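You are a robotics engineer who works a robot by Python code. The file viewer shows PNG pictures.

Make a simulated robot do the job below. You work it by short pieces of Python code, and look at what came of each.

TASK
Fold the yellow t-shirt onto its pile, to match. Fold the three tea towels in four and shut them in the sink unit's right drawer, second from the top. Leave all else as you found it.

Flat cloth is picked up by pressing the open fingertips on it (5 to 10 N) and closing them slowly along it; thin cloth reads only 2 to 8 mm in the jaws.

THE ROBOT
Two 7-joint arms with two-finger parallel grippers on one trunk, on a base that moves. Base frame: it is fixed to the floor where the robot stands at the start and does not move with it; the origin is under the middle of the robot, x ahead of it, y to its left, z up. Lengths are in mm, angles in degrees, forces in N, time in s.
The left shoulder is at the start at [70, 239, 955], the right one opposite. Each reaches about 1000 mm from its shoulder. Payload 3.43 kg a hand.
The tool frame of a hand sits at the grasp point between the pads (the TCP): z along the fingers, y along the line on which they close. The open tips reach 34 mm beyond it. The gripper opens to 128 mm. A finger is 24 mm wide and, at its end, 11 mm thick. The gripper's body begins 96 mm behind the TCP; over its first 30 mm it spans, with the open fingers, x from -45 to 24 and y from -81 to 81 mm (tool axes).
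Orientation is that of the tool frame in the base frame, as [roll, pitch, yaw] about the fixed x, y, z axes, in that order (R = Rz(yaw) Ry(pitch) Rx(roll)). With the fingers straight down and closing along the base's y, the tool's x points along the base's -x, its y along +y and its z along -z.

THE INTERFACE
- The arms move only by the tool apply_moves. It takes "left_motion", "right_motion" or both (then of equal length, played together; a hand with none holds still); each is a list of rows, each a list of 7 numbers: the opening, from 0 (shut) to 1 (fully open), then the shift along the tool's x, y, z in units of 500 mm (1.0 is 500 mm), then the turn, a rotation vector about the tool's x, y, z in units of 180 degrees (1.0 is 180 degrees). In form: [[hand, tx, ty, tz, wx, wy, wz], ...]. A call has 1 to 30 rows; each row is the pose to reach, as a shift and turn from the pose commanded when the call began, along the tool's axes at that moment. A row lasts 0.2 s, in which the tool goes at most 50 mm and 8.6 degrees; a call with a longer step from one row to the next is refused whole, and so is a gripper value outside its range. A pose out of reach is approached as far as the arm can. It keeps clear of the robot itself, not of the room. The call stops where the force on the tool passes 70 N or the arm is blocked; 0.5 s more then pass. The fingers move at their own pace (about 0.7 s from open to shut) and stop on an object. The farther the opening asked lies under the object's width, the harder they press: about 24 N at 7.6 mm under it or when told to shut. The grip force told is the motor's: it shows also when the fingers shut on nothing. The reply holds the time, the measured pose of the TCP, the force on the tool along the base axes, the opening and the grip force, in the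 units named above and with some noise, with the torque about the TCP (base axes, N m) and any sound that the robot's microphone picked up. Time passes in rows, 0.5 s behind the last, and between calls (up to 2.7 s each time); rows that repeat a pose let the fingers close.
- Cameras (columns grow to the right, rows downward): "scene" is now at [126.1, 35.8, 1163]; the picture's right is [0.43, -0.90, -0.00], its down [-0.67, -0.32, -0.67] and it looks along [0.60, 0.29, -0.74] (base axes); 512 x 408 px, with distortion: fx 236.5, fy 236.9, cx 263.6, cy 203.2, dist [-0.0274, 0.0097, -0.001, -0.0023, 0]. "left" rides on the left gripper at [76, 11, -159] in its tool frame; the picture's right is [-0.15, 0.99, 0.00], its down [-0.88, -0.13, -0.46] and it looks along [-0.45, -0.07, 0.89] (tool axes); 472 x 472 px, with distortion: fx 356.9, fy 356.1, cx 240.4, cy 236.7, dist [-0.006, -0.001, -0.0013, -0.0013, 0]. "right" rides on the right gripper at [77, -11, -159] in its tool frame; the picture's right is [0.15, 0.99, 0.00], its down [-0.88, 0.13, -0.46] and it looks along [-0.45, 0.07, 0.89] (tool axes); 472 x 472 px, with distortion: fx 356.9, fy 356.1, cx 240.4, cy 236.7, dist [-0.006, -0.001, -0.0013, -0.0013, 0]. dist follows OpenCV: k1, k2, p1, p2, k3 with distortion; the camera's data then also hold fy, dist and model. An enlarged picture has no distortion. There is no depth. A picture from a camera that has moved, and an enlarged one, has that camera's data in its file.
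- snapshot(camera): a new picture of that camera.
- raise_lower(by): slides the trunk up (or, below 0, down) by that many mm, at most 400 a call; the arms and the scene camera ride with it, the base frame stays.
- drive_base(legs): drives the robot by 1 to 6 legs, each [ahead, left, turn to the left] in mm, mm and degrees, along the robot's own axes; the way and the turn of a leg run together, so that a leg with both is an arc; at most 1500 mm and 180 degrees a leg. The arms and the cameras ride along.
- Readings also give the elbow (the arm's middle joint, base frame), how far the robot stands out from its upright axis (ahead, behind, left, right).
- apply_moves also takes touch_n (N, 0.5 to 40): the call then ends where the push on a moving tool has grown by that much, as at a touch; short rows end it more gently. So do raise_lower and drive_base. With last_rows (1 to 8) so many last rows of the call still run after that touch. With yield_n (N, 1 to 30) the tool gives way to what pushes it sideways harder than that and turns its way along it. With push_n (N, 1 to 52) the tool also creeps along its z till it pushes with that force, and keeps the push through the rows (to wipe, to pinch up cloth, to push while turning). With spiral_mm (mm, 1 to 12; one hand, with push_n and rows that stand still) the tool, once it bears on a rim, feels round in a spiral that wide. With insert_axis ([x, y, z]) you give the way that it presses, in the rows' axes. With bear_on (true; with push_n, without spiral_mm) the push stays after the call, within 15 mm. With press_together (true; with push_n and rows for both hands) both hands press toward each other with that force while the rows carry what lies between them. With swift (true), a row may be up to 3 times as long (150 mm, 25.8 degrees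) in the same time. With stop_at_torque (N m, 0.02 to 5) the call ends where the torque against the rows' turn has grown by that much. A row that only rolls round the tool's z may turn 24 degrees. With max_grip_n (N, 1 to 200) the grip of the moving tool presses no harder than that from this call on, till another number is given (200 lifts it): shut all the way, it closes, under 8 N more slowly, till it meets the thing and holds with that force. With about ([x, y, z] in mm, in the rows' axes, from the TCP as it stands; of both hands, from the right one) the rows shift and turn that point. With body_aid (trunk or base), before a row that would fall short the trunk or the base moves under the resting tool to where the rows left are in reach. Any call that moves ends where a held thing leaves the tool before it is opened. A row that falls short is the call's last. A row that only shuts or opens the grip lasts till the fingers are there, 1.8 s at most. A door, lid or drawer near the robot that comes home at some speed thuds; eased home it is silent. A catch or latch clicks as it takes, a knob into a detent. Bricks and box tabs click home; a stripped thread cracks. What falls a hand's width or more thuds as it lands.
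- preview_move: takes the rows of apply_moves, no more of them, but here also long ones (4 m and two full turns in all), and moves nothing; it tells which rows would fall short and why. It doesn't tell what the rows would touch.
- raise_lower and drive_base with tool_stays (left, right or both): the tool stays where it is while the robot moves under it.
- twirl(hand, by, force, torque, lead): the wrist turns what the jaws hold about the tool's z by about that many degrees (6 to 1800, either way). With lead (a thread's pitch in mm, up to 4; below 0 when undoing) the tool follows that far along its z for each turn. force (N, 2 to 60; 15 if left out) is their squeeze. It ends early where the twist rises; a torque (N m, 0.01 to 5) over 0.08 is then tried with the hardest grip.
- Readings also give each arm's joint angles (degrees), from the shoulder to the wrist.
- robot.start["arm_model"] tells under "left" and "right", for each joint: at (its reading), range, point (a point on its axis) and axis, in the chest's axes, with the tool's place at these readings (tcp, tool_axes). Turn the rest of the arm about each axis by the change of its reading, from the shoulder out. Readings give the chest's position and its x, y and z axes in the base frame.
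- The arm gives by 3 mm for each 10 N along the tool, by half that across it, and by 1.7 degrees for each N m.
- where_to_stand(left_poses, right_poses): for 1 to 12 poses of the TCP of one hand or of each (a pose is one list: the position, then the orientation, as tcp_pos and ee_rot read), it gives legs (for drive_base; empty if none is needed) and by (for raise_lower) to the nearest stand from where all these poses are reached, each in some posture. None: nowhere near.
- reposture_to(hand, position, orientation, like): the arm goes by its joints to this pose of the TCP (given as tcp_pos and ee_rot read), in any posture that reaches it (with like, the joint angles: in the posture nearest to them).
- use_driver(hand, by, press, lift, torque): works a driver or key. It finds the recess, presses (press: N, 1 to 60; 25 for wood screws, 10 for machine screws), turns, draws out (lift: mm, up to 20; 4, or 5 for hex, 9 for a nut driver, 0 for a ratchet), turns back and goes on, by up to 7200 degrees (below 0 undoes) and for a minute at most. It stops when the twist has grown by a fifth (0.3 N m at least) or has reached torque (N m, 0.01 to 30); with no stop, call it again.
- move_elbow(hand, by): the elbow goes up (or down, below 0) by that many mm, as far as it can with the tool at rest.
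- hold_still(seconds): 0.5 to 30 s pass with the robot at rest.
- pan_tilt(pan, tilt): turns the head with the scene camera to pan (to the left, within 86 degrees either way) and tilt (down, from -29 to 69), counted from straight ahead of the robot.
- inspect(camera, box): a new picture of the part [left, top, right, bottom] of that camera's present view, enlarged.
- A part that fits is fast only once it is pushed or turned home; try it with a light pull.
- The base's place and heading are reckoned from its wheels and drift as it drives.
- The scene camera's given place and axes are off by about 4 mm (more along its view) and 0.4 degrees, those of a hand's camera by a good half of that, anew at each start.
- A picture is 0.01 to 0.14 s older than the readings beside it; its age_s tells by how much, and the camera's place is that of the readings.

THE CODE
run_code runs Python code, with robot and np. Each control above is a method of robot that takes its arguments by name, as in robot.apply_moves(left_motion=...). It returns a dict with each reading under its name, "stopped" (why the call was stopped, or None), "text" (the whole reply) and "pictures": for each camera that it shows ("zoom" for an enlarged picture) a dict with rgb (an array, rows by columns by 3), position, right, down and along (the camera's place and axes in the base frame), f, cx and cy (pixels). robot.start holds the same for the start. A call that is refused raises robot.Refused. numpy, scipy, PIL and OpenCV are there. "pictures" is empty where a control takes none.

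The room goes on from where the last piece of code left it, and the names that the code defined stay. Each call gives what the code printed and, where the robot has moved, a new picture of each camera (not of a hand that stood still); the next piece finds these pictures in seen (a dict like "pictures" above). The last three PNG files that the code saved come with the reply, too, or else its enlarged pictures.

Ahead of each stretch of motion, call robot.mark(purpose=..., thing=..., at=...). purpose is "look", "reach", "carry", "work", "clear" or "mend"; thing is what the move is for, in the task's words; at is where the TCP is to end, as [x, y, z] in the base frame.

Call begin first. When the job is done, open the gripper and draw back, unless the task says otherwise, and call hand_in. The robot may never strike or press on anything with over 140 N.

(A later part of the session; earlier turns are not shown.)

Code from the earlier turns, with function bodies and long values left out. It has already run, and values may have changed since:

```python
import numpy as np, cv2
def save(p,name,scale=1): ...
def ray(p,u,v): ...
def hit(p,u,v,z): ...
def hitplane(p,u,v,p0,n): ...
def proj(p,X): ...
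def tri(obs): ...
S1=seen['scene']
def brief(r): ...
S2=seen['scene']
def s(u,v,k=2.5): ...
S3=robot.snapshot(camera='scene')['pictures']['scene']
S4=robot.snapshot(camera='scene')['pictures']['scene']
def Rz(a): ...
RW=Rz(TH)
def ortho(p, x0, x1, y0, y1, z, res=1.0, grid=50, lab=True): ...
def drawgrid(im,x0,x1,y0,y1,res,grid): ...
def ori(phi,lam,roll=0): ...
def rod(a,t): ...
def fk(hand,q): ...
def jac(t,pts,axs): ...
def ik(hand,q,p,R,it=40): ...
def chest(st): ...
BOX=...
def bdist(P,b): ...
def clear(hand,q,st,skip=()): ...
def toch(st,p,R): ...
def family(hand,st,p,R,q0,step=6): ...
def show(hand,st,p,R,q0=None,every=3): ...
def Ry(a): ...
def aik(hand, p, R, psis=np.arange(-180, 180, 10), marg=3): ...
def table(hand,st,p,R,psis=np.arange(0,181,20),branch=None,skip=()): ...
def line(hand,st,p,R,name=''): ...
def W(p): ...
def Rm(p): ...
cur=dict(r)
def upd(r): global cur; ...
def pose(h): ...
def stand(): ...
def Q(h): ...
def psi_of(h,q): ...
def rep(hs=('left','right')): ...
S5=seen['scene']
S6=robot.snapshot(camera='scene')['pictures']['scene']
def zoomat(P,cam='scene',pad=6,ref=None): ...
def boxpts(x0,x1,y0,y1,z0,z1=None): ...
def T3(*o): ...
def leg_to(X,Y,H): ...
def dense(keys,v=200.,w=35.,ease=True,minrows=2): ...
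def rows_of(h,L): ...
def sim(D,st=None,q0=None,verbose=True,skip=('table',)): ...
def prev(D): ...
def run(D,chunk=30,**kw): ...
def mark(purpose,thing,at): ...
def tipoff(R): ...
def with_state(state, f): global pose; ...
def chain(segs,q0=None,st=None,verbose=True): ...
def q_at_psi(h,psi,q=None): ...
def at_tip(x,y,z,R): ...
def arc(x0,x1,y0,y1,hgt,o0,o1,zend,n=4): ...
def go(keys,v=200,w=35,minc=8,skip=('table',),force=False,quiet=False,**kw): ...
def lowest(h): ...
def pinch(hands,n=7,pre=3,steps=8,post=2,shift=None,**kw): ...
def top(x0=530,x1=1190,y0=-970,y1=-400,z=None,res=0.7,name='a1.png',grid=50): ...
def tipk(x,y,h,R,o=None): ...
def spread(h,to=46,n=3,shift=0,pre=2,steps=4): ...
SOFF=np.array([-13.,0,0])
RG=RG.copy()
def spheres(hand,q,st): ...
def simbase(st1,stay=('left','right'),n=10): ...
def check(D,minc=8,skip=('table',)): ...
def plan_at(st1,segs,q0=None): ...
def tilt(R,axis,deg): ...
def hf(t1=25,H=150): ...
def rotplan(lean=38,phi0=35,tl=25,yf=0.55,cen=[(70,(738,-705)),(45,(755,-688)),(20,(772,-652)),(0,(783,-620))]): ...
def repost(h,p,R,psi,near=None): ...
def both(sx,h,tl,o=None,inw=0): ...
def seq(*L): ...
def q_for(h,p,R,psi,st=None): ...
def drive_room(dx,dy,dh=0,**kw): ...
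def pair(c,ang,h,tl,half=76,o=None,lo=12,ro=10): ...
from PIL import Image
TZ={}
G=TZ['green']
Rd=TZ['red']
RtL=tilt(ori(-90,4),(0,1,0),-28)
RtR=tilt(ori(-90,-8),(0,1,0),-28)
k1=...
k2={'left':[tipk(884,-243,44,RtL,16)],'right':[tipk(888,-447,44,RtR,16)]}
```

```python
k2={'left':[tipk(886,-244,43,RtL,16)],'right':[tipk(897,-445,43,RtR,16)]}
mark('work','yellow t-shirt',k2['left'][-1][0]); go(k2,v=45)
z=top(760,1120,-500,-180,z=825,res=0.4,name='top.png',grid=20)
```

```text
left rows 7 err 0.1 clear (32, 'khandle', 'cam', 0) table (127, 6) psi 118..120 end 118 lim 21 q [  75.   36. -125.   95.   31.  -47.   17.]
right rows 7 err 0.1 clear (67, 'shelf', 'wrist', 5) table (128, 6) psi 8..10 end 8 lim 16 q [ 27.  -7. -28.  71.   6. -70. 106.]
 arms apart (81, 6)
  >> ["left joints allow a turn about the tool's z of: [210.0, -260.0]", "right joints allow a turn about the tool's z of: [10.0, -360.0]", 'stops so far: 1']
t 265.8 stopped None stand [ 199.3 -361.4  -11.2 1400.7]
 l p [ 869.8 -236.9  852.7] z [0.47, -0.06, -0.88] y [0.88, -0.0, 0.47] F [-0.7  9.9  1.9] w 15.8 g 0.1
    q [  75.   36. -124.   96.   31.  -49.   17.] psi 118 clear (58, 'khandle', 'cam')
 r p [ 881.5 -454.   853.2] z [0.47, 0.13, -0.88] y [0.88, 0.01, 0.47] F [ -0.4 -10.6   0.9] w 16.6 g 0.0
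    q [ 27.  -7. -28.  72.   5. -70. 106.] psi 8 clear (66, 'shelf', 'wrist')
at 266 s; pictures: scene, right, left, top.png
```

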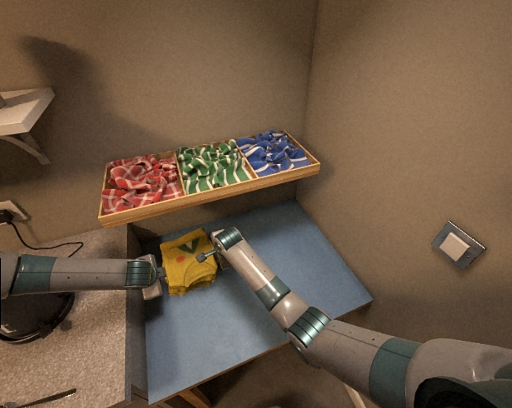

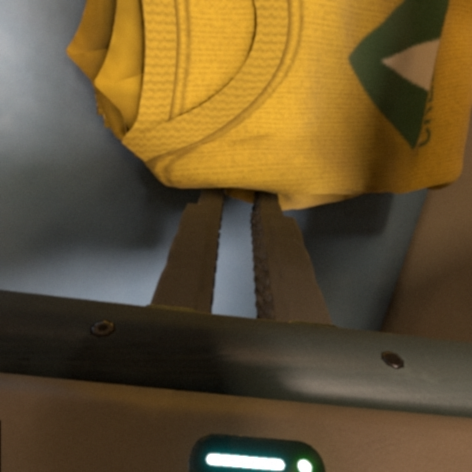

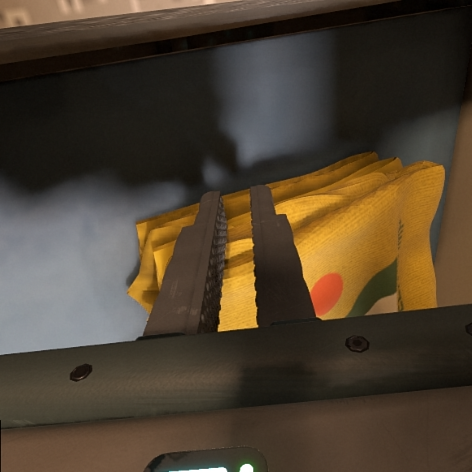

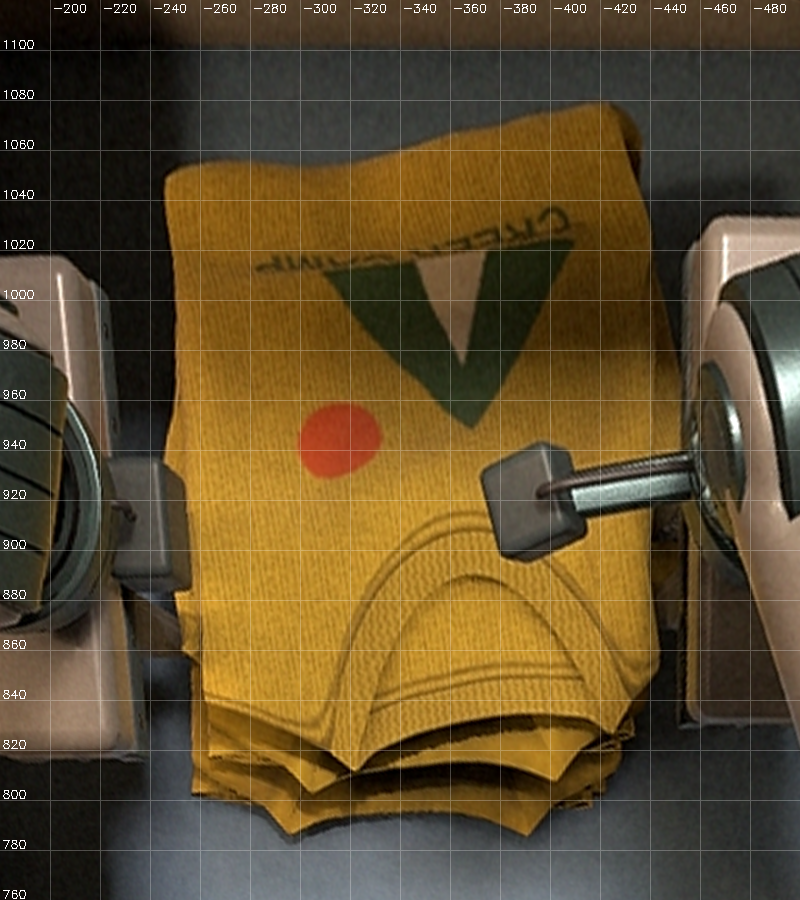

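```python
BOX['wshelf']=([945,-105,1290],[1180,900,1430])
def camfore(h,q):
    t,R,pts,_=fk(h,q); c=t+R@np.array([78,11 if h=='left' else -11,-162.]); a,b=pts[5],pts[3]; d=b-a; u=np.clip((c-a)@d/(d@d),0.05,1)
    return np.linalg.norm(c-a-u*d)-50-24
def feas(h,st,p,R,psis=np.arange(-30,150,10),skip=('table',),br=-1):
    out=[]
    for ps,q in aik(h,*toch(st,p,R),psis):
        if br and np.sign(q[5])!=br: continue
        m=np.minimum(q-RG[:,0],RG[:,1]-q); m[1]-=5
        c=clear(h,q,st,skip); cf=camfore(h,q)
        sc=min(m.min()-7,(c[0]-(25 if c[2] in('elbow','upper') else 10))/2,cf/1.5)
        out.append((round(sc,1),int(ps),q.round(0),c,round(cf)))
    return out
def bestf(*a,**k):
    o=feas(*a,**k)
    if not o: return 'none'
    b=max(o,key=lambda x:x[0]); ok=[x[1] for x in o if x[0]>0]
    return f"sc {b[0]} psi {b[1]} ok {min(ok) if ok else None}..{max(ok) if ok else None} q {b[2]} {b[3]} cf {b[4]}"
ZS=1160
for nm,yl,yr,sts in (('red',-205,-360,[(110,-340,0,1459),(150,-350,-5,1459)]),('green',-430,-584,[(110,-380,-10,1459),(160,-400,-10,1459)]),('blue',-654,-808,[(150,-430,-22,1459),(200,-430,-25,1459)])):
    for st in sts:
        print(nm,st)
        for ph in (-25,-40):
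            R=ori(ph,22); print('  L',ph,bestf('left',st,at_tip(908,yl,ZS,R),R))
        for ph,la in ((200,-22),(185,-22),(20,22),(0,22)):
            R=ori(ph,la); print('  R',ph,bestf('right',st,at_tip(908,yr,ZS,R),R))
```

```text
red (110, -340, 0, 1459)
  L -25 sc 12.0 psi 80 ok 50..130 q [ 80.  26. -79.  74.  72. -73.  23.] (34, 'wshelf', 'body') cf 22
  L -40 sc 9.5 psi 70 ok 0..130 q [ 75.  25. -68.  71.  71. -78.   1.] (29, 'wshelf', 'body') cf 18
  R 200 sc 23.6 psi 100 ok 40..140 q [  92.   13. -101.   68.   82.  -63. -141.] (96, 'shelf', 'body') cf 50
  R 185 sc 22.0 psi 90 ok 10..140 q [  87.   11.  -91.   67.   70.  -73. -126.] (98, 'shelf', 'body') cf 47
  R 20 sc 21.5 psi 110 ok 40..140 q [  96.   11. -111.   68.   90.  -57.   39.] (91, 'shelf', 'body') cf 32
  R 0 sc 20.6 psi 100 ok 30..140 q [  92.   10. -101.   66.   76.  -70.   61.] (93, 'shelf', 'body') cf 32
red (150, -350, -5, 1459)
  L -25 sc 12.0 psi 80 ok 60..130 q [ 78.  38. -77.  90.  69. -76.  31.] (34, 'wshelf', 'body') cf 21
  L -40 sc 9.5 psi 80 ok 60..130 q [ 78.  39. -77.  87.  76. -73.  12.] (29, 'wshelf', 'body') cf 21
  R 200 sc 19.4 psi 90 ok 30..140 q [  87.    8.  -92.   72.   73.  -70. -139.] (96, 'shelf', 'body') cf 49
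  R 185 sc 17.0 psi 90 ok 20..140 q [  87.    6.  -92.   71.   69.  -75. -122.] (98, 'shelf', 'body') cf 46
  R 20 sc 18.8 psi 100 ok 50..140 q [  92.    8. -101.   72.   80.  -64.   43.] (90, 'shelf', 'body') cf 30
  R 0 sc 16.0 psi 90 ok 40..140 q [ 87.   5. -92.  70.  68. -77.  63.] (92, 'shelf', 'body') cf 30
green (110, -380, -10, 1459)
  L -25 sc 21.8 psi 110 ok 50..130 q [  97.   19. -112.   74.   87.  -57.   43.] (90, 'shelf', 'body') cf 33
  L -40 sc 21.5 psi 110 ok 50..130 q [  97.   21. -112.   72.   94.  -54.   22.] (90, 'shelf', 'body') cf 32
  R 200 sc 3.3 psi 100 ok 0..120 q [  91.   16. -101.   63.   89.  -60. -162.] (74, 'wallR', 'elbow') cf 51
  R 185 sc 23.5 psi 110 ok 30..140 q [  96.   13. -111.   64.   90.  -57. -141.] (91, 'wallR', 'elbow') cf 50
  R 20 sc 21.1 psi 110 ok 0..140 q [  96.   15. -111.   63.   98.  -55.   18.] (81, 'wallR', 'elbow') cf 32
  R 0 sc 21.5 psi 110 ok 40..140 q [  96.   13. -111.   64.   89.  -59.   45.] (93, 'shelf', 'body') cf 32
green (160, -400, -10, 1459)
  L -25 sc 22.5 psi 110 ok 60..130 q [  99.   25. -113.   88.   82.  -57.   53.] (90, 'shelf', 'body') cf 34
  L -40 sc 22.0 psi 110 ok 60..130 q [  99.   26. -113.   87.   88.  -53.   33.] (90, 'shelf', 'body') cf 33
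  R 200 sc 12.5 psi 120 ok 50..130 q [ 103.   16. -121.   77.   98.  -47. -150.] (50, 'wallR', 'elbow') cf 51
  R 185 sc 18.5 psi 120 ok 30..140 q [ 103.   14. -121.   78.   91.  -51. -129.] (62, 'wallR', 'elbow') cf 49
  R 20 sc 12.5 psi 120 ok 50..130 q [ 103.   16. -121.   77.   98.  -47.   30.] (50, 'wallR', 'elbow') cf 34
  R 0 sc 19.2 psi 120 ok 50..140 q [ 103.   14. -121.   78.   90.  -53.   57.] (67, 'wallR', 'elbow') cf 35
blue (150, -430, -22, 1459)
  L -25 sc 22.4 psi 110 ok 40..140 q [  98.   17. -111.   75.   83.  -61.   60.] (90, 'shelf', 'body') cf 34
  L -40 sc 21.8 psi 110 ok 50..130 q [  98.   19. -112.   75.   87.  -56.   42.] (90, 'shelf', 'body') cf 33
  R 200 sc 6.7 psi 10 ok 0..30 q [ 64.  -4. -13.  51.  21. -95. 155.] (40, 'wallR', 'wrist') cf 45
  R 185 sc -0.6 psi 0 ok None..None q [ 62. -10.  -5.  55.   6. -96. 166.] (58, 'wallR', 'body') cf 46
  R 20 sc 8.6 psi 20 ok 0..30 q [ 65.  -1. -22.  51.  30. -93. -21.] (40, 'wallR', 'wrist') cf 13
  R 0 sc 3.2 psi 30 ok 0..30 q [ 65.   2. -33.  56.  31. -91.   5.] (36, 'switch', 'elbow') cf 5
blue (200, -430, -25, 1459)
  L -25 sc 23.3 psi 110 ok 50..130 q [  99.   22. -112.   89.   78.  -63.   72.] (90, 'shelf', 'body') cf 35
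  L -40 sc 22.5 psi 110 ok 60..130 q [ 100.   24. -113.   89.   81.  -58.   54.] (90, 'shelf', 'body') cf 34
  R 200 sc 6.2 psi 10 ok 0..10 q [  58.   -5.  -15.   64.   22. -102.  157.] (40, 'wallR', 'wrist') cf 44
  R 185 sc -0.7 psi 0 ok None..None q [  56.  -11.   -7.   68.    7. -103.  166.] (58, 'wallR', 'body') cf 45
  R 20 sc 3.2 psi 10 ok 0..10 q [  58.   -5.  -15.   64.   22. -102.  -23.] (40, 'wallR', 'wrist') cf 5
  R 0 sc -3.9 psi 0 ok None..None q [  55.  -11.   -8.   68.    4. -103.  -10.] (64, 'wallR', 'body') cf -6
at 266 s; pictures: none, as the robot has not moved
```

```python
for st,yc in [((30,-310,0,1450),-400),((-30,-310,0,1450),-400),((-100,-340,0,1450),-420),((-30,-300,-10,1450),-450)]:
    print(st,yc)
    for x,zz_,tls in ((505,1200,(15,30,45,60)),(780,1010,(22,40)),(555,785,(10,22))):
        for tl_ in tls:
            R=ori(15,tl_); a=bestf('right',st,at_tip(x,yc-115,zz_,R),R)
            R=ori(-15,tl_); b=bestf('left',st,at_tip(x,yc+115,zz_,R),R)
            print('  ',x,zz_,tl_,'R',a,'| L',b[:30])
```

```text
(30, -310, 0, 1450) -400
   505 1200 15 R sc -0.1 psi 120 ok None..None q [ 125.   42. -132.  137.   80.  -56.   77.] (40, 'wallR', 'elbow') cf 37 | L sc 8.9 psi 90 ok 80..140 q [ 9
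   505 1200 30 R none | L sc -2.3 psi 80 ok None..None q
   505 1200 45 R none | L none
   505 1200 60 R none | L none
   780 1010 22 R sc 23.9 psi 110 ok -10..130 q [  86.   32. -114.   82.   73.  -47.   45.] (87, 'shelf', 'body') cf 36 | L sc 23.7 psi 110 ok 10..130 q [
   780 1010 40 R sc 20.9 psi 60 ok -10..130 q [ 43.  35. -52.  95.  33. -63.  33.] (75, 'switch', 'elbow') cf 31 | L sc 26.2 psi 100 ok 0..130 q [ 
   555 785 10 R sc 22.7 psi 110 ok -10..130 q [  64.   34. -117.   92.   49.  -48.   67.] (80, 'switch', 'elbow') cf 38 | L sc 24.2 psi 90 ok 0..120 q [  
   555 785 22 R sc 21.5 psi 70 ok -10..130 q [ 26.  38. -66.  99.  24. -61.  46.] (68, 'wallR', 'elbow') cf 34 | L sc 26.0 psi 90 ok -10..120 q [
(-30, -310, 0, 1450) -400
   505 1200 15 R sc 9.0 psi 120 ok 70..120 q [ 123.   41. -131.  127.   85.  -55.   67.] (50, 'wallR', 'elbow') cf 36 | L sc 18.7 psi 90 ok 70..140 q [ 
   505 1200 30 R sc -0.9 psi 60 ok None..None q [  53.   45.  -45.  138.   56. -105.   56.] (26, 'wallR', 'elbow') cf 7 | L sc 6.9 psi 80 ok 70..140 q [ 8
   505 1200 45 R none | L sc -2.2 psi 70 ok None..None q
   505 1200 60 R none | L none
   780 1010 22 R sc 23.4 psi 110 ok -20..130 q [  85.   26. -113.   65.   84.  -46.   31.] (87, 'shelf', 'body') cf 35 | L sc 20.2 psi 80 ok 10..130 q [ 
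   780 1010 40 R sc 26.2 psi 100 ok -10..130 q [  76.   35. -102.   81.   46.  -39.   56.] (88, 'wallR', 'elbow') cf 39 | L sc 26.1 psi 100 ok 0..130 q [ 
   555 785 10 R sc 24.4 psi 110 ok -10..130 q [  65.   30. -116.   81.   59.  -45.   56.] (107, 'switch', 'elbow') cf 38 | L sc 23.5 psi 90 ok 0..120 q [  
   555 785 22 R sc 26.1 psi 100 ok -10..130 q [  55.   36. -104.   89.   34.  -46.   66.] (81, 'wallR', 'elbow') cf 39 | L sc 25.6 psi 90 ok -10..120 q [
(-100, -340, 0, 1450) -420
   505 1200 15 R sc 10.0 psi 120 ok 120..130 q [ 119.   37. -128.  113.   91.  -55.   58.] (45, 'wallR', 'elbow') cf 35 | L sc 22.4 psi 110 ok 70..140 q [
   505 1200 30 R sc -2.2 psi 130 ok None..None q [ 127.   35. -142.  125.   62.  -41.   85.] (48, 'wallR', 'elbow') cf 41 | L sc 17.7 psi 90 ok 60..140 q [ 
   505 1200 45 R sc -2.0 psi 50 ok None..None q [ 40.  39. -35. 135.  36. -97.  42.] (21, 'casing', 'elbow') cf 8 | L sc 7.9 psi 70 ok 50..140 q [ 6
   505 1200 60 R sc -2.9 psi -10 ok None..None q [  17.   -7.    8.  140.   13. -100.  -17.] (283, 'wallR', 'upper') cf 3 | L sc 2.2 psi 30 ok 0..130 q [ 30
   780 1010 22 R sc 22.5 psi 110 ok -30..130 q [  81.   13. -111.   36.  101.  -48.    9.] (87, 'shelf', 'body') cf 34 | L none
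   780 1010 40 R sc 27.0 psi 110 ok -20..130 q [  81.   25. -112.   62.   65.  -29.   44.] (125, 'wallR', 'elbow') cf 41 | L sc 22.2 psi 90 ok 0..130 q [ 7
   555 785 10 R sc 24.5 psi 110 ok -10..130 q [  66.   23. -114.   65.   72.  -43.   41.] (136, 'switch', 'elbow') cf 37 | L sc 19.7 psi 80 ok 0..130 q [ 5
   555 785 22 R sc 25.9 psi 100 ok -10..130 q [  58.   30. -103.   75.   45.  -41.   55.] (92, 'wallR', 'elbow') cf 39 | L sc 24.8 psi 90 ok 0..130 q [  
(-30, -300, -10, 1450) -450
   505 1200 15 R sc 2.1 psi 130 ok 120..130 q [ 126.   31. -138.  118.   94.  -44.   53.] (59, 'wallR', 'elbow') cf 37 | L sc 16.3 psi 90 ok 80..140 q [ 
   505 1200 30 R sc -2.1 psi 130 ok None..None q [ 127.   35. -142.  130.   59.  -38.   81.] (31, 'wallR', 'elbow') cf 42 | L sc 5.0 psi 80 ok 80..140 q [  
   505 1200 45 R sc -2.9 psi 40 ok None..None q [  33.   32.  -25.  138.   39. -100.   29.] (44, 'casing', 'elbow') cf -4 | L sc -3.5 psi 80 ok None..None q
   505 1200 60 R none | L none
   780 1010 22 R sc 22.9 psi 110 ok -10..130 q [  83.   14. -112.   50.   96.  -46.   13.] (87, 'shelf', 'body') cf 34 | L sc 23.7 psi 110 ok 0..130 q [ 
   780 1010 40 R sc 26.4 psi 110 ok -10..130 q [  82.   24. -114.   69.   62.  -28.   44.] (100, 'wallR', 'elbow') cf 41 | L sc 26.2 psi 100 ok 0..130 q [ 
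   555 785 10 R sc 23.6 psi 110 ok -10..130 q [  66.   23. -116.   72.   68.  -43.   40.] (111, 'wallR', 'elbow') cf 37 | L sc 25.3 psi 100 ok 0..120 q [ 
   555 785 22 R sc 23.5 psi 80 ok -10..130 q [ 45.  31. -82.  81.  39. -50.  36.] (72, 'casing', 'elbow') cf 35 | L sc 26.1 psi 90 ok -10..120 q [
at 266 s; pictures: none, as the robot has not moved
```

```python
def sheet(pics,name,k=1.0,cols=3):
    ims=[cv2.resize(p['rgb'],(int(512*k),int(512*k*p['rgb'].shape[0]/p['rgb'].shape[1]))) for p in pics]
    H=max(i.shape[0] for i in ims); ims=[np.pad(i,((0,H-i.shape[0]),(0,0),(0,0))) for i in ims]
    while len(ims)%cols: ims.append(np.zeros_like(ims[0]))
    Image.fromarray(np.vstack([np.hstack(ims[i:i+cols]) for i in range(0,len(ims),cols)])).save(name)
P0=robot.start['pictures']
sheet([P0['scene'],P0['left'],P0['right'],S1,S2,S3,S4,S5,S6],'a1.png',1.2)
```

```text
at 266 s; pictures: a1.png
```

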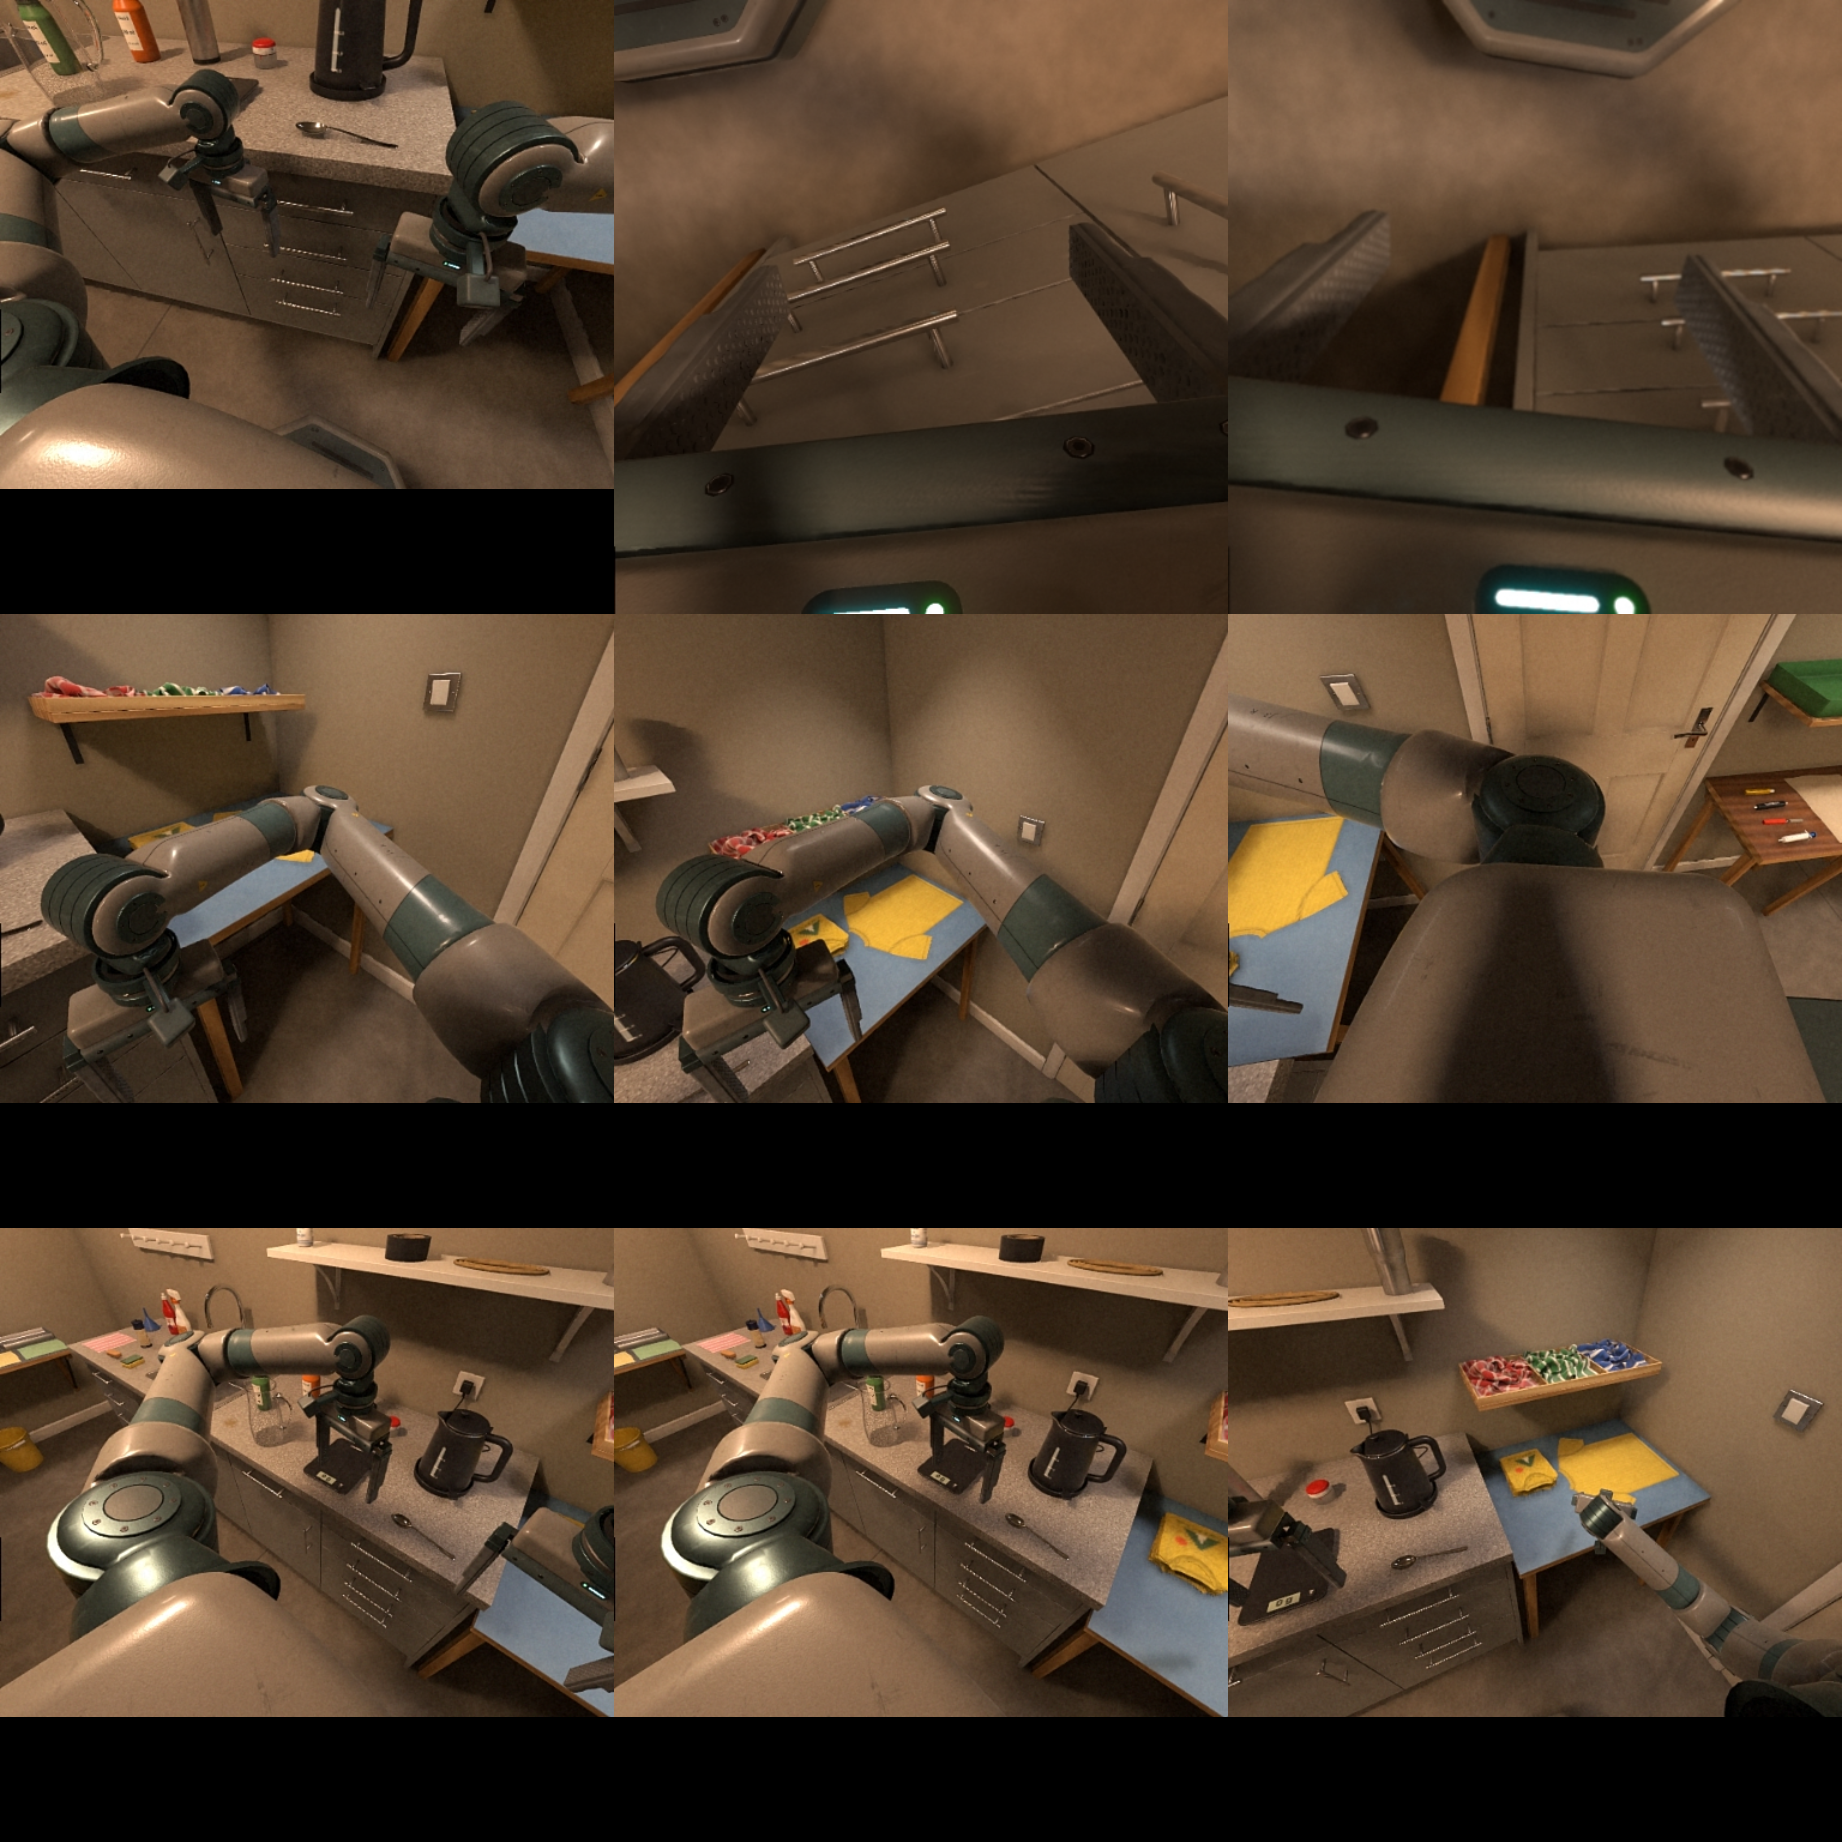

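```python
RdL=tilt(ori(-90,0),(0,1,0),-40)
kw_={'left':[tipk(882,-229,55,RtL,16),tipk(850,-232,130,RtL,20),tipk(740,-215,205,tilt(ori(-90,2),(0,1,0),-34),40)],
     'right':[tipk(893,-462,55,RtR,16),tipk(868,-470,130,tilt(ori(-75,-6),(0,1,0),-28),20),tipk(800,-480,235,ori(-10,30),30)]}
q_=chain([kw_])
st1=(35,-275,0,1400)
def rideclear(q_,st1,n=8):
    st0=np.array(stand())
    for h in q_: print(h,[clear(h,q_[h],st0+(np.array(st1)-st0)*i/n,('table',)) for i in (0,n//2,n)], (chest(st1)[1]@fk(h,q_[h])[0]+chest(st1)[0]).round(0))
rideclear(q_,st1)
print([camfore(h,q_[h]) for h in q_])
L0_=P0['left'];R0_=P0['right'];Sc=P0['scene']
k_=614/472
print('h2 left end',T3((L0_,*s(956-614,316,k_)),(Sc,*s(268,246,1.2))))
print('h2 right end',T3((R0_,*s(1704-1228,404,k_)),(Sc,*s(346,263,1.2))))
```

```text
left rows 16 err 0.1 clear (49, 'khandle', 'cam', 1) table (131, 0) psi 112..118 end 112 lim 6 q [  84.   47. -126.  138.   23.  -81.   29.]
right rows 16 err 0.1 clear (30, 'shelf', 'body', 6) table (132, 0) psi 8..41 end 41 lim 7 q [  42.    9.  -56.  110.   16. -108.   59.]
 arms apart (98, 0)
left [(131, 'kettle', 'fore'), (145, 'counter', 'body'), (184, 'counter', 'body')] [ 518.  -29. 1012.]
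right [(104, 'shelf', 'body'), (183, 'shelf', 'body'), (221, 'counter', 'body')] [ 630. -275. 1044.]
[np.float64(19.78343962294487), np.float64(11.466069745167687)]
h2 left end ([541.2, 227.3, 652.8], [1.7, 1.7])
h2 right end ([542.0, 36.6, 644.8], [0.0, 0.0])
at 266 s; pictures: none, as the robot has not moved
```

```python
kw_={'left':[tipk(882,-229,55,RtL,16),tipk(856,-232,125,RtL,20),tipk(795,-222,200,tilt(ori(-90,2),(0,1,0),-32),40)],
     'right':[tipk(893,-462,55,RtR,16),tipk(866,-475,118,tilt(ori(-80,-6),(0,1,0),-30),20),tipk(800,-520,190,tilt(ori(-55,-4),(0,1,0),-36),30)]}
q_=chain([kw_]); rideclear(q_,st1)
mark('clear','yellow t-shirt',kw_['left'][-1][0]); go(kw_,v=170)
z=top(760,1120,-500,-180,z=830,res=0.4,name='top.png',grid=20)
```

```text
left rows 9 err 0.1 clear (49, 'khandle', 'cam', 1) table (131, 0) psi 113..118 end 113 lim 15 q [  87.   46. -124.  129.   30.  -71.   23.]
right rows 9 err 0.1 clear (55, 'shelf', 'body', 4) table (133, 0) psi 8..25 end 25 lim 16 q [ 25.  10. -38. 113.  11. -95.  86.]
 arms apart (99, 0)
left [(96, 'shelf', 'body'), (144, 'counter', 'body'), (155, 'counter', 'body')] [ 574.  -25. 1008.]
right [(96, 'shelf', 'body'), (166, 'shelf', 'body'), (225, 'counter', 'cam')] [ 637. -320.  998.]
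left rows 9 err 0.0 clear (49, 'khandle', 'cam', 1) table (131, 0) psi 113..118 end 113 lim 15 q [  87.   46. -124.  129.   30.  -71.   23.]
right rows 9 err 0.1 clear (55, 'shelf', 'body', 4) table (132, 0) psi 8..25 end 25 lim 16 q [ 25.  10. -38. 113.  11. -95.  86.]
 arms apart (98, 0)
  >> ["left joints allow a turn about the tool's z of: [210.0, -260.0]", "right joints allow a turn about the tool's z of: [60.0, -360.0]", 'stops so far: 1']
t 268.4 stopped None stand [ 199.1 -361.8  -11.2 1401.1]
 l p [ 776.9 -223.  1008.5] z [0.53, -0.05, -0.84] y [0.85, 0.0, 0.53] F [ 0.   0.2 -0.4] w 39.1 g 0.1
    q [  88.   46. -124.  130.   29.  -71.   24.] psi 113 clear (98, 'shelf', 'body')
 r p [ 780.1 -519.2  996.9] z [0.55, 0.07, -0.83] y [0.66, 0.57, 0.49] F [ 0.9 -2.6  0. ] w 30.4 g 0.1
    q [ 25.  10. -38. 113.  11. -94.  86.] psi 25 clear (99, 'shelf', 'body')
at 268 s; pictures: scene, right, left, top.png
```

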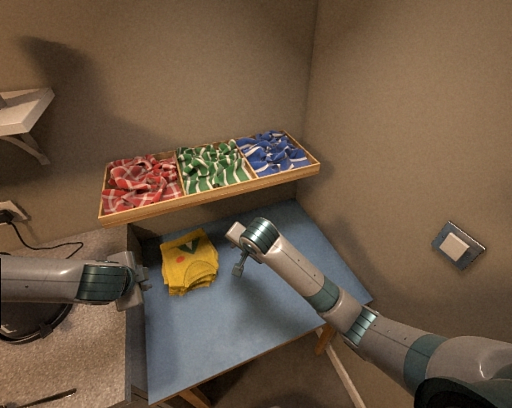

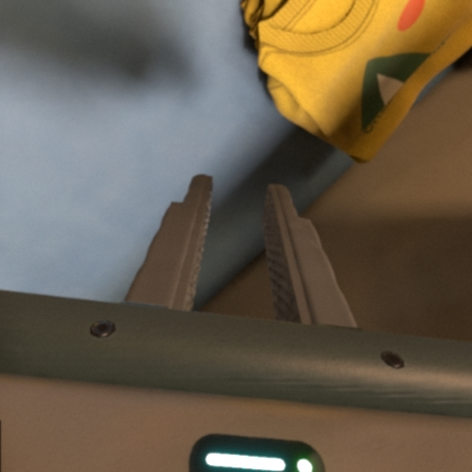

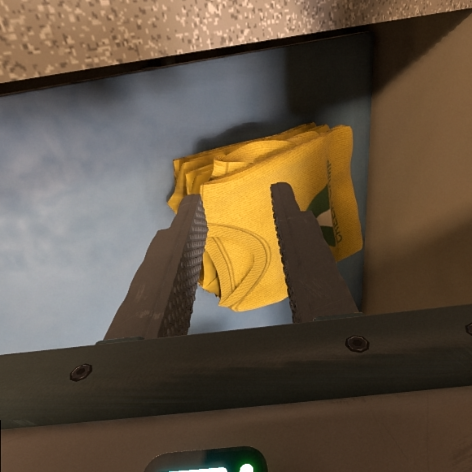

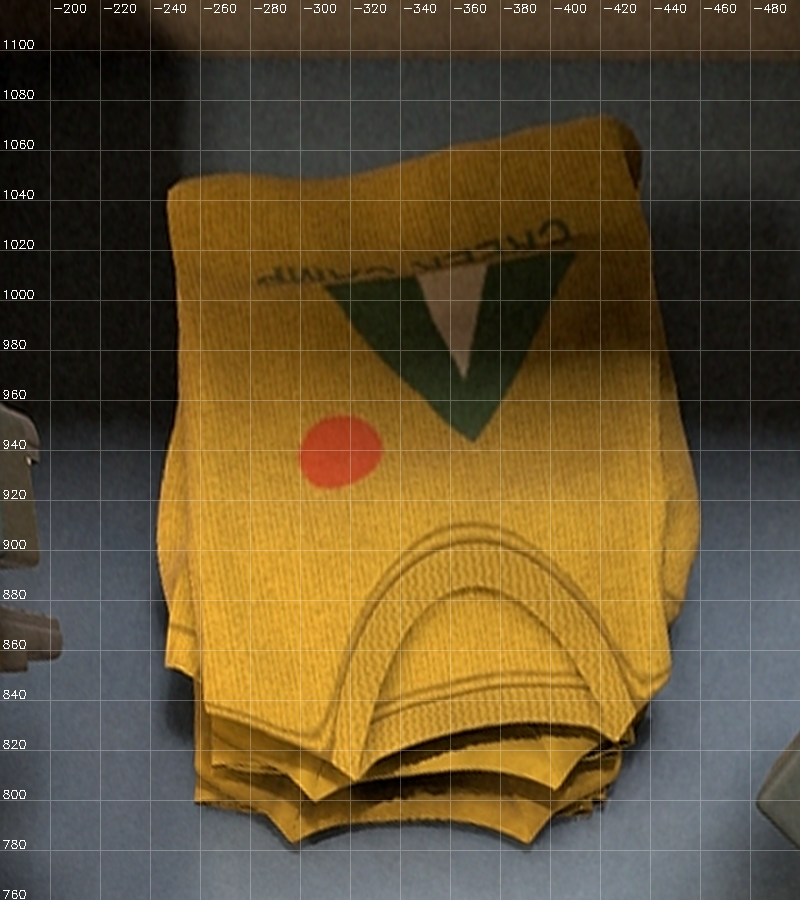

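```python
ZL=robot.inspect(camera='left',box=[160,110,380,330])['pictures']['zoom']; save(ZL,'a2.png',2)
ZR=robot.inspect(camera='right',box=[230,0,460,200])['pictures']['zoom']; save(ZR,'a3.png',2)
Zs=zoomat(boxpts(790,1070,-470,-220,780,860)); save(Zs,'a1.png',2)
```

```text
at 268 s; pictures: a2.png, a3.png, a1.png
```

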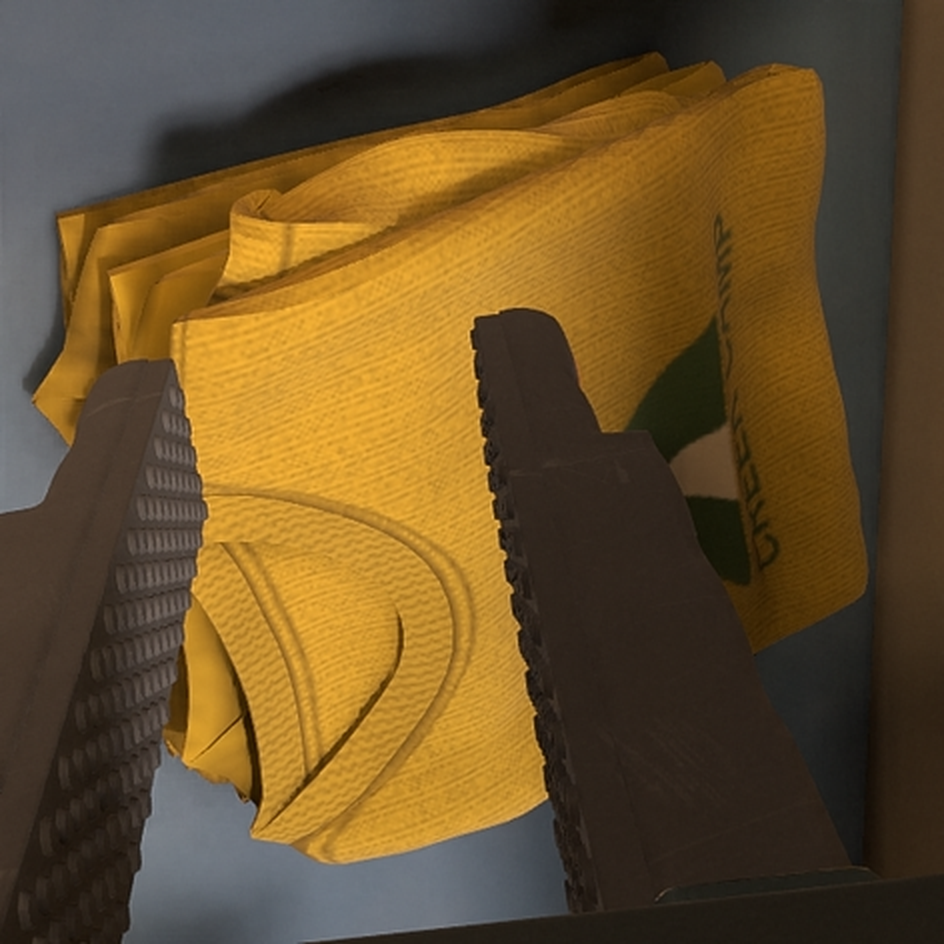

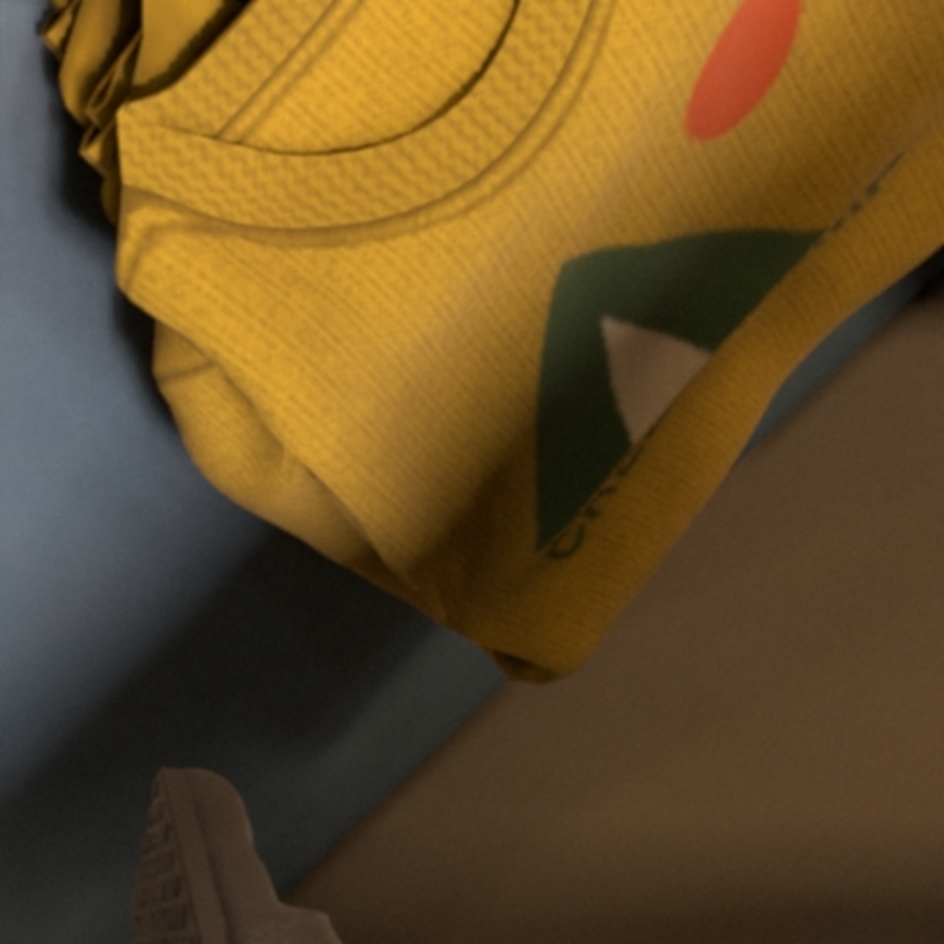

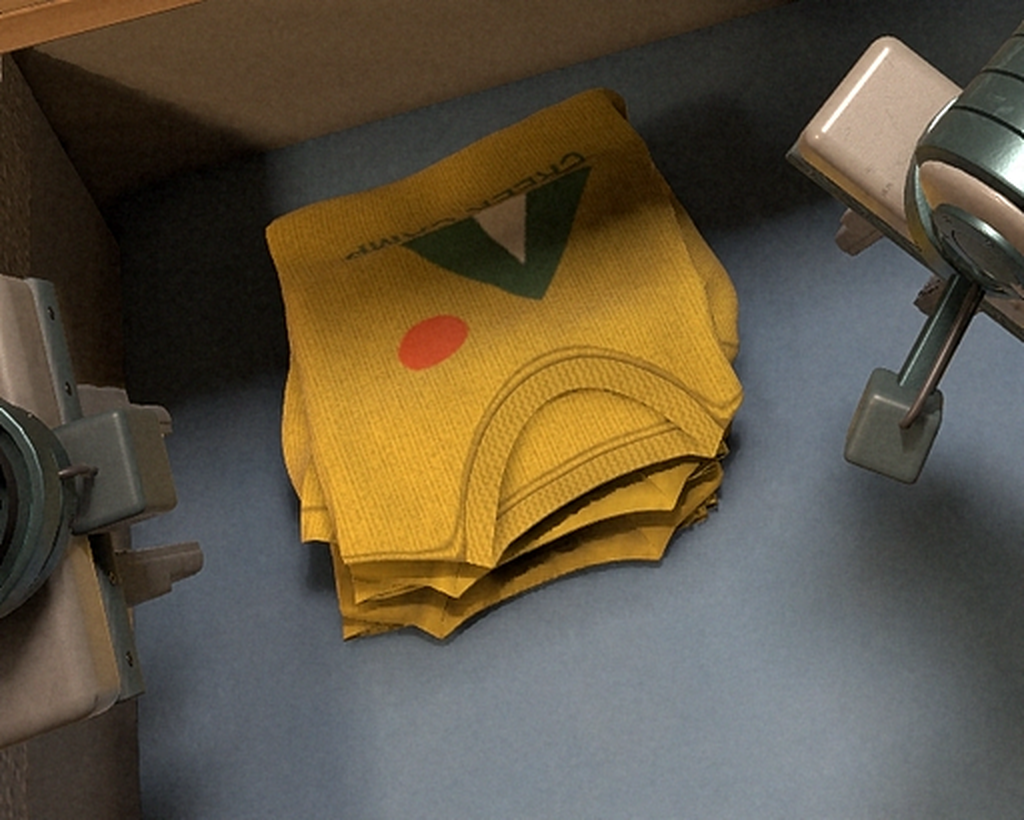

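```python
for nm,a,b,c in [('triR',(750,583),(540,550),(592,166)),('backR',(866,590),(575,672),(600,89)),('collarR',(252,833),(119,105),(717,456)),('shR',(330,862),(120,288),(743,398)),('innerR',(738,498),(632,442),(527,192))]:
    print(nm,T3((ZL,*s(*a,2)),(ZR,*s(*b,2))),T3((ZL,*s(*a,2)),(Zs,*s(*c,2))))
print('backL',T3((ZL,*s(805,70,2)),(Zs,*s(270,222,2))))
print('pile backL top',T3((ZL,*s(712,63,2)),(Zs,*s(283,290,2))), Rm(hit(ZL,*s(712,63,2),812)).round(), Rm(hit(ZL,*s(660,53,2),795)).round())
print('pile frontL',T3((ZL,*s(57,215,2)),(Zs,*s(344,640,2))),T3((ZL,*s(108,272,2)),(Zs,*s(355,602,2))))
```

```text
triR ([1002.1, -408.5, 848.2], [0.1, 0.1]) ([1009.1, -411.1, 847.9], [4.8, 4.8])
backR ([1039.1, -422.0, 862.3], [0.2, 0.2]) ([1048.5, -426.2, 860.7], [4.7, 4.7])
collarR ([827.6, -424.1, 824.3], [0.0, 0.0]) ([832.7, -427.0, 825.4], [5.4, 5.4])
shR ([850.2, -446.2, 828.9], [2.2, 2.2]) ([853.0, -446.1, 832.0], [6.1, 6.1])
innerR ([996.2, -374.5, 849.0], [0.5, 0.5]) ([1003.7, -377.0, 849.1], [5.0, 5.0])
backL ([1037.5, -254.5, 845.3], [5.8, 5.8])
pile backL top ([1015.7, -250.9, 824.7], [1.0, 1.0]) [1027. -255.  812.] [1022. -253.  795.]
pile frontL ([832.5, -248.7, 788.5], [4.6, 4.6]) ([834.6, -259.4, 810.3], [5.2, 5.2])
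at 268 s; pictures: none, as the robot has not moved
```

```python
mark('reach',"sink unit's right drawer, second from the top",(574,-25,1008))
r=upd(robot.drive_base(legs=[leg_to(35,-275,0)])); print(r['stopped'])
r=upd(robot.pan_tilt(pan=10,tilt=48)); rep()
Zd=zoomat(boxpts(530,560,-140,400,380,915)); save(Zd,'a1.png',2)
```

```text
None
t 272.0 stopped None stand [  44.2 -272.7    0.3 1401.1]
 l p [ 582.8  -22.2 1008.4] z [0.53, 0.06, -0.84] y [0.83, 0.17, 0.53] F [-0.1  0.4  0.1] w 39.1 g 0.1
    q [  88.   46. -124.  129.   29.  -71.   24.] psi 113 clear (156, 'counter', 'body')
 r p [ 645.1 -311.9  996.9] z [0.53, 0.18, -0.83] y [0.54, 0.69, 0.49] F [ 0.7 -2.2 -0.8] w 30.4 g 0.1
    q [ 25.  10. -38. 113.  11. -94.  86.] psi 25 clear (224, 'counter', 'cam')
at 272 s; pictures: scene, right, left, a1.png
```

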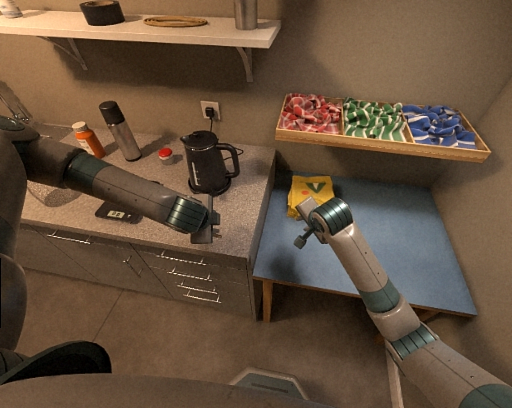

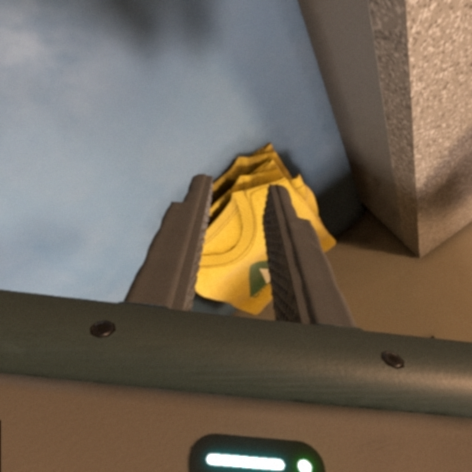

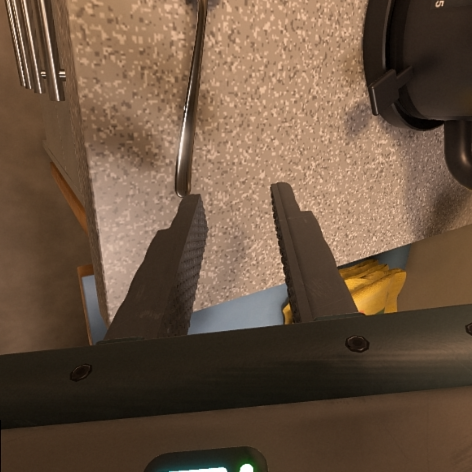

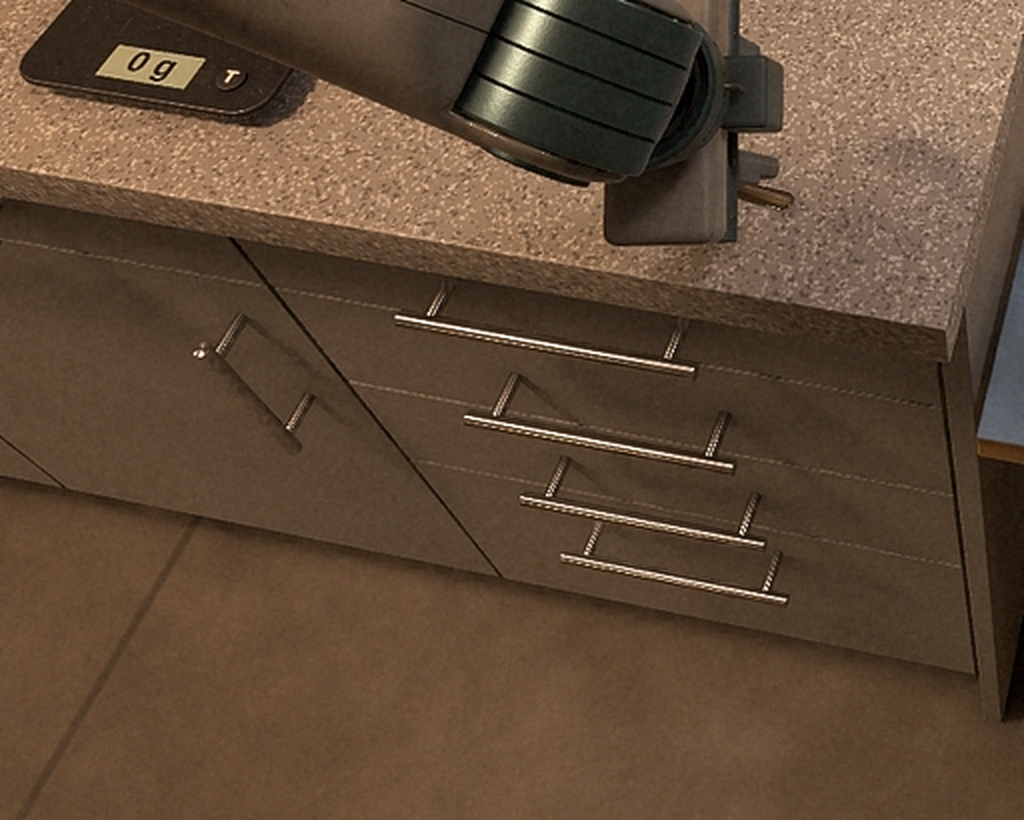

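```python
Lh=seen['left']
ZL=robot.inspect(camera='left',box=[0,10,110,120])['pictures']['zoom']; save(ZL,'a2.png',2)
for nm,uv in [('h1L',(396,319)),('h1R',(695,371)),('h2L',(466,420)),('h2R',(733,465)),('post2R base',(724,414)),('post2L base',(514,376)),('gap12R',(940,405)),('gap23R',(953,495)),('gap12L',(282,292)),('gap23L',(350,381))]:
    print(nm,[ (Rm(hitplane(Zd,*s(*uv,2),W([x,0,0]),RW@np.array([1.,0,0])))).round(0) for x in (540,575)])
print('h2L',T3((L0_,*s(956-614,316,k_)),(Zd,*s(466,420,2))))
print('h2R',T3((R0_,*s(1704-1228,404,k_)),(Zd,*s(733,465,2))))
print('post2L base',T3((L0_,*s(945-614,364,k_)),(Zd,*s(514,376,2))))
```

```text
h1L [array([540., 223., 808.]), array([575., 269., 732.])]
h1R [array([540.,  27., 808.]), array([575.,  54., 731.])]
h2L [array([540., 222., 666.]), array([575., 268., 577.])]
h2R [array([540.,  25., 672.]), array([575.,  52., 583.])]
post2R base [array([540.,  18., 752.]), array([575.,  44., 671.])]
post2L base [array([540., 160., 754.]), array([575., 200., 672.])]
gap12R [array([ 540., -128.,  819.]), array([ 575., -115.,  744.])]
gap23R [array([ 540., -129.,  689.]), array([ 575., -117.,  601.])]
gap12L [array([540., 297., 818.]), array([575., 350., 743.])]
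gap23L [array([540., 298., 698.]), array([575., 351., 611.])]
h2L ([542.7, 228.4, 652.2], [2.7, 2.7])
h2R ([558.1, 41.8, 625.4], [2.2, 2.2])
post2L base ([579.6, 208.5, 651.4], [4.2, 4.2])
at 272 s; pictures: a2.png
```

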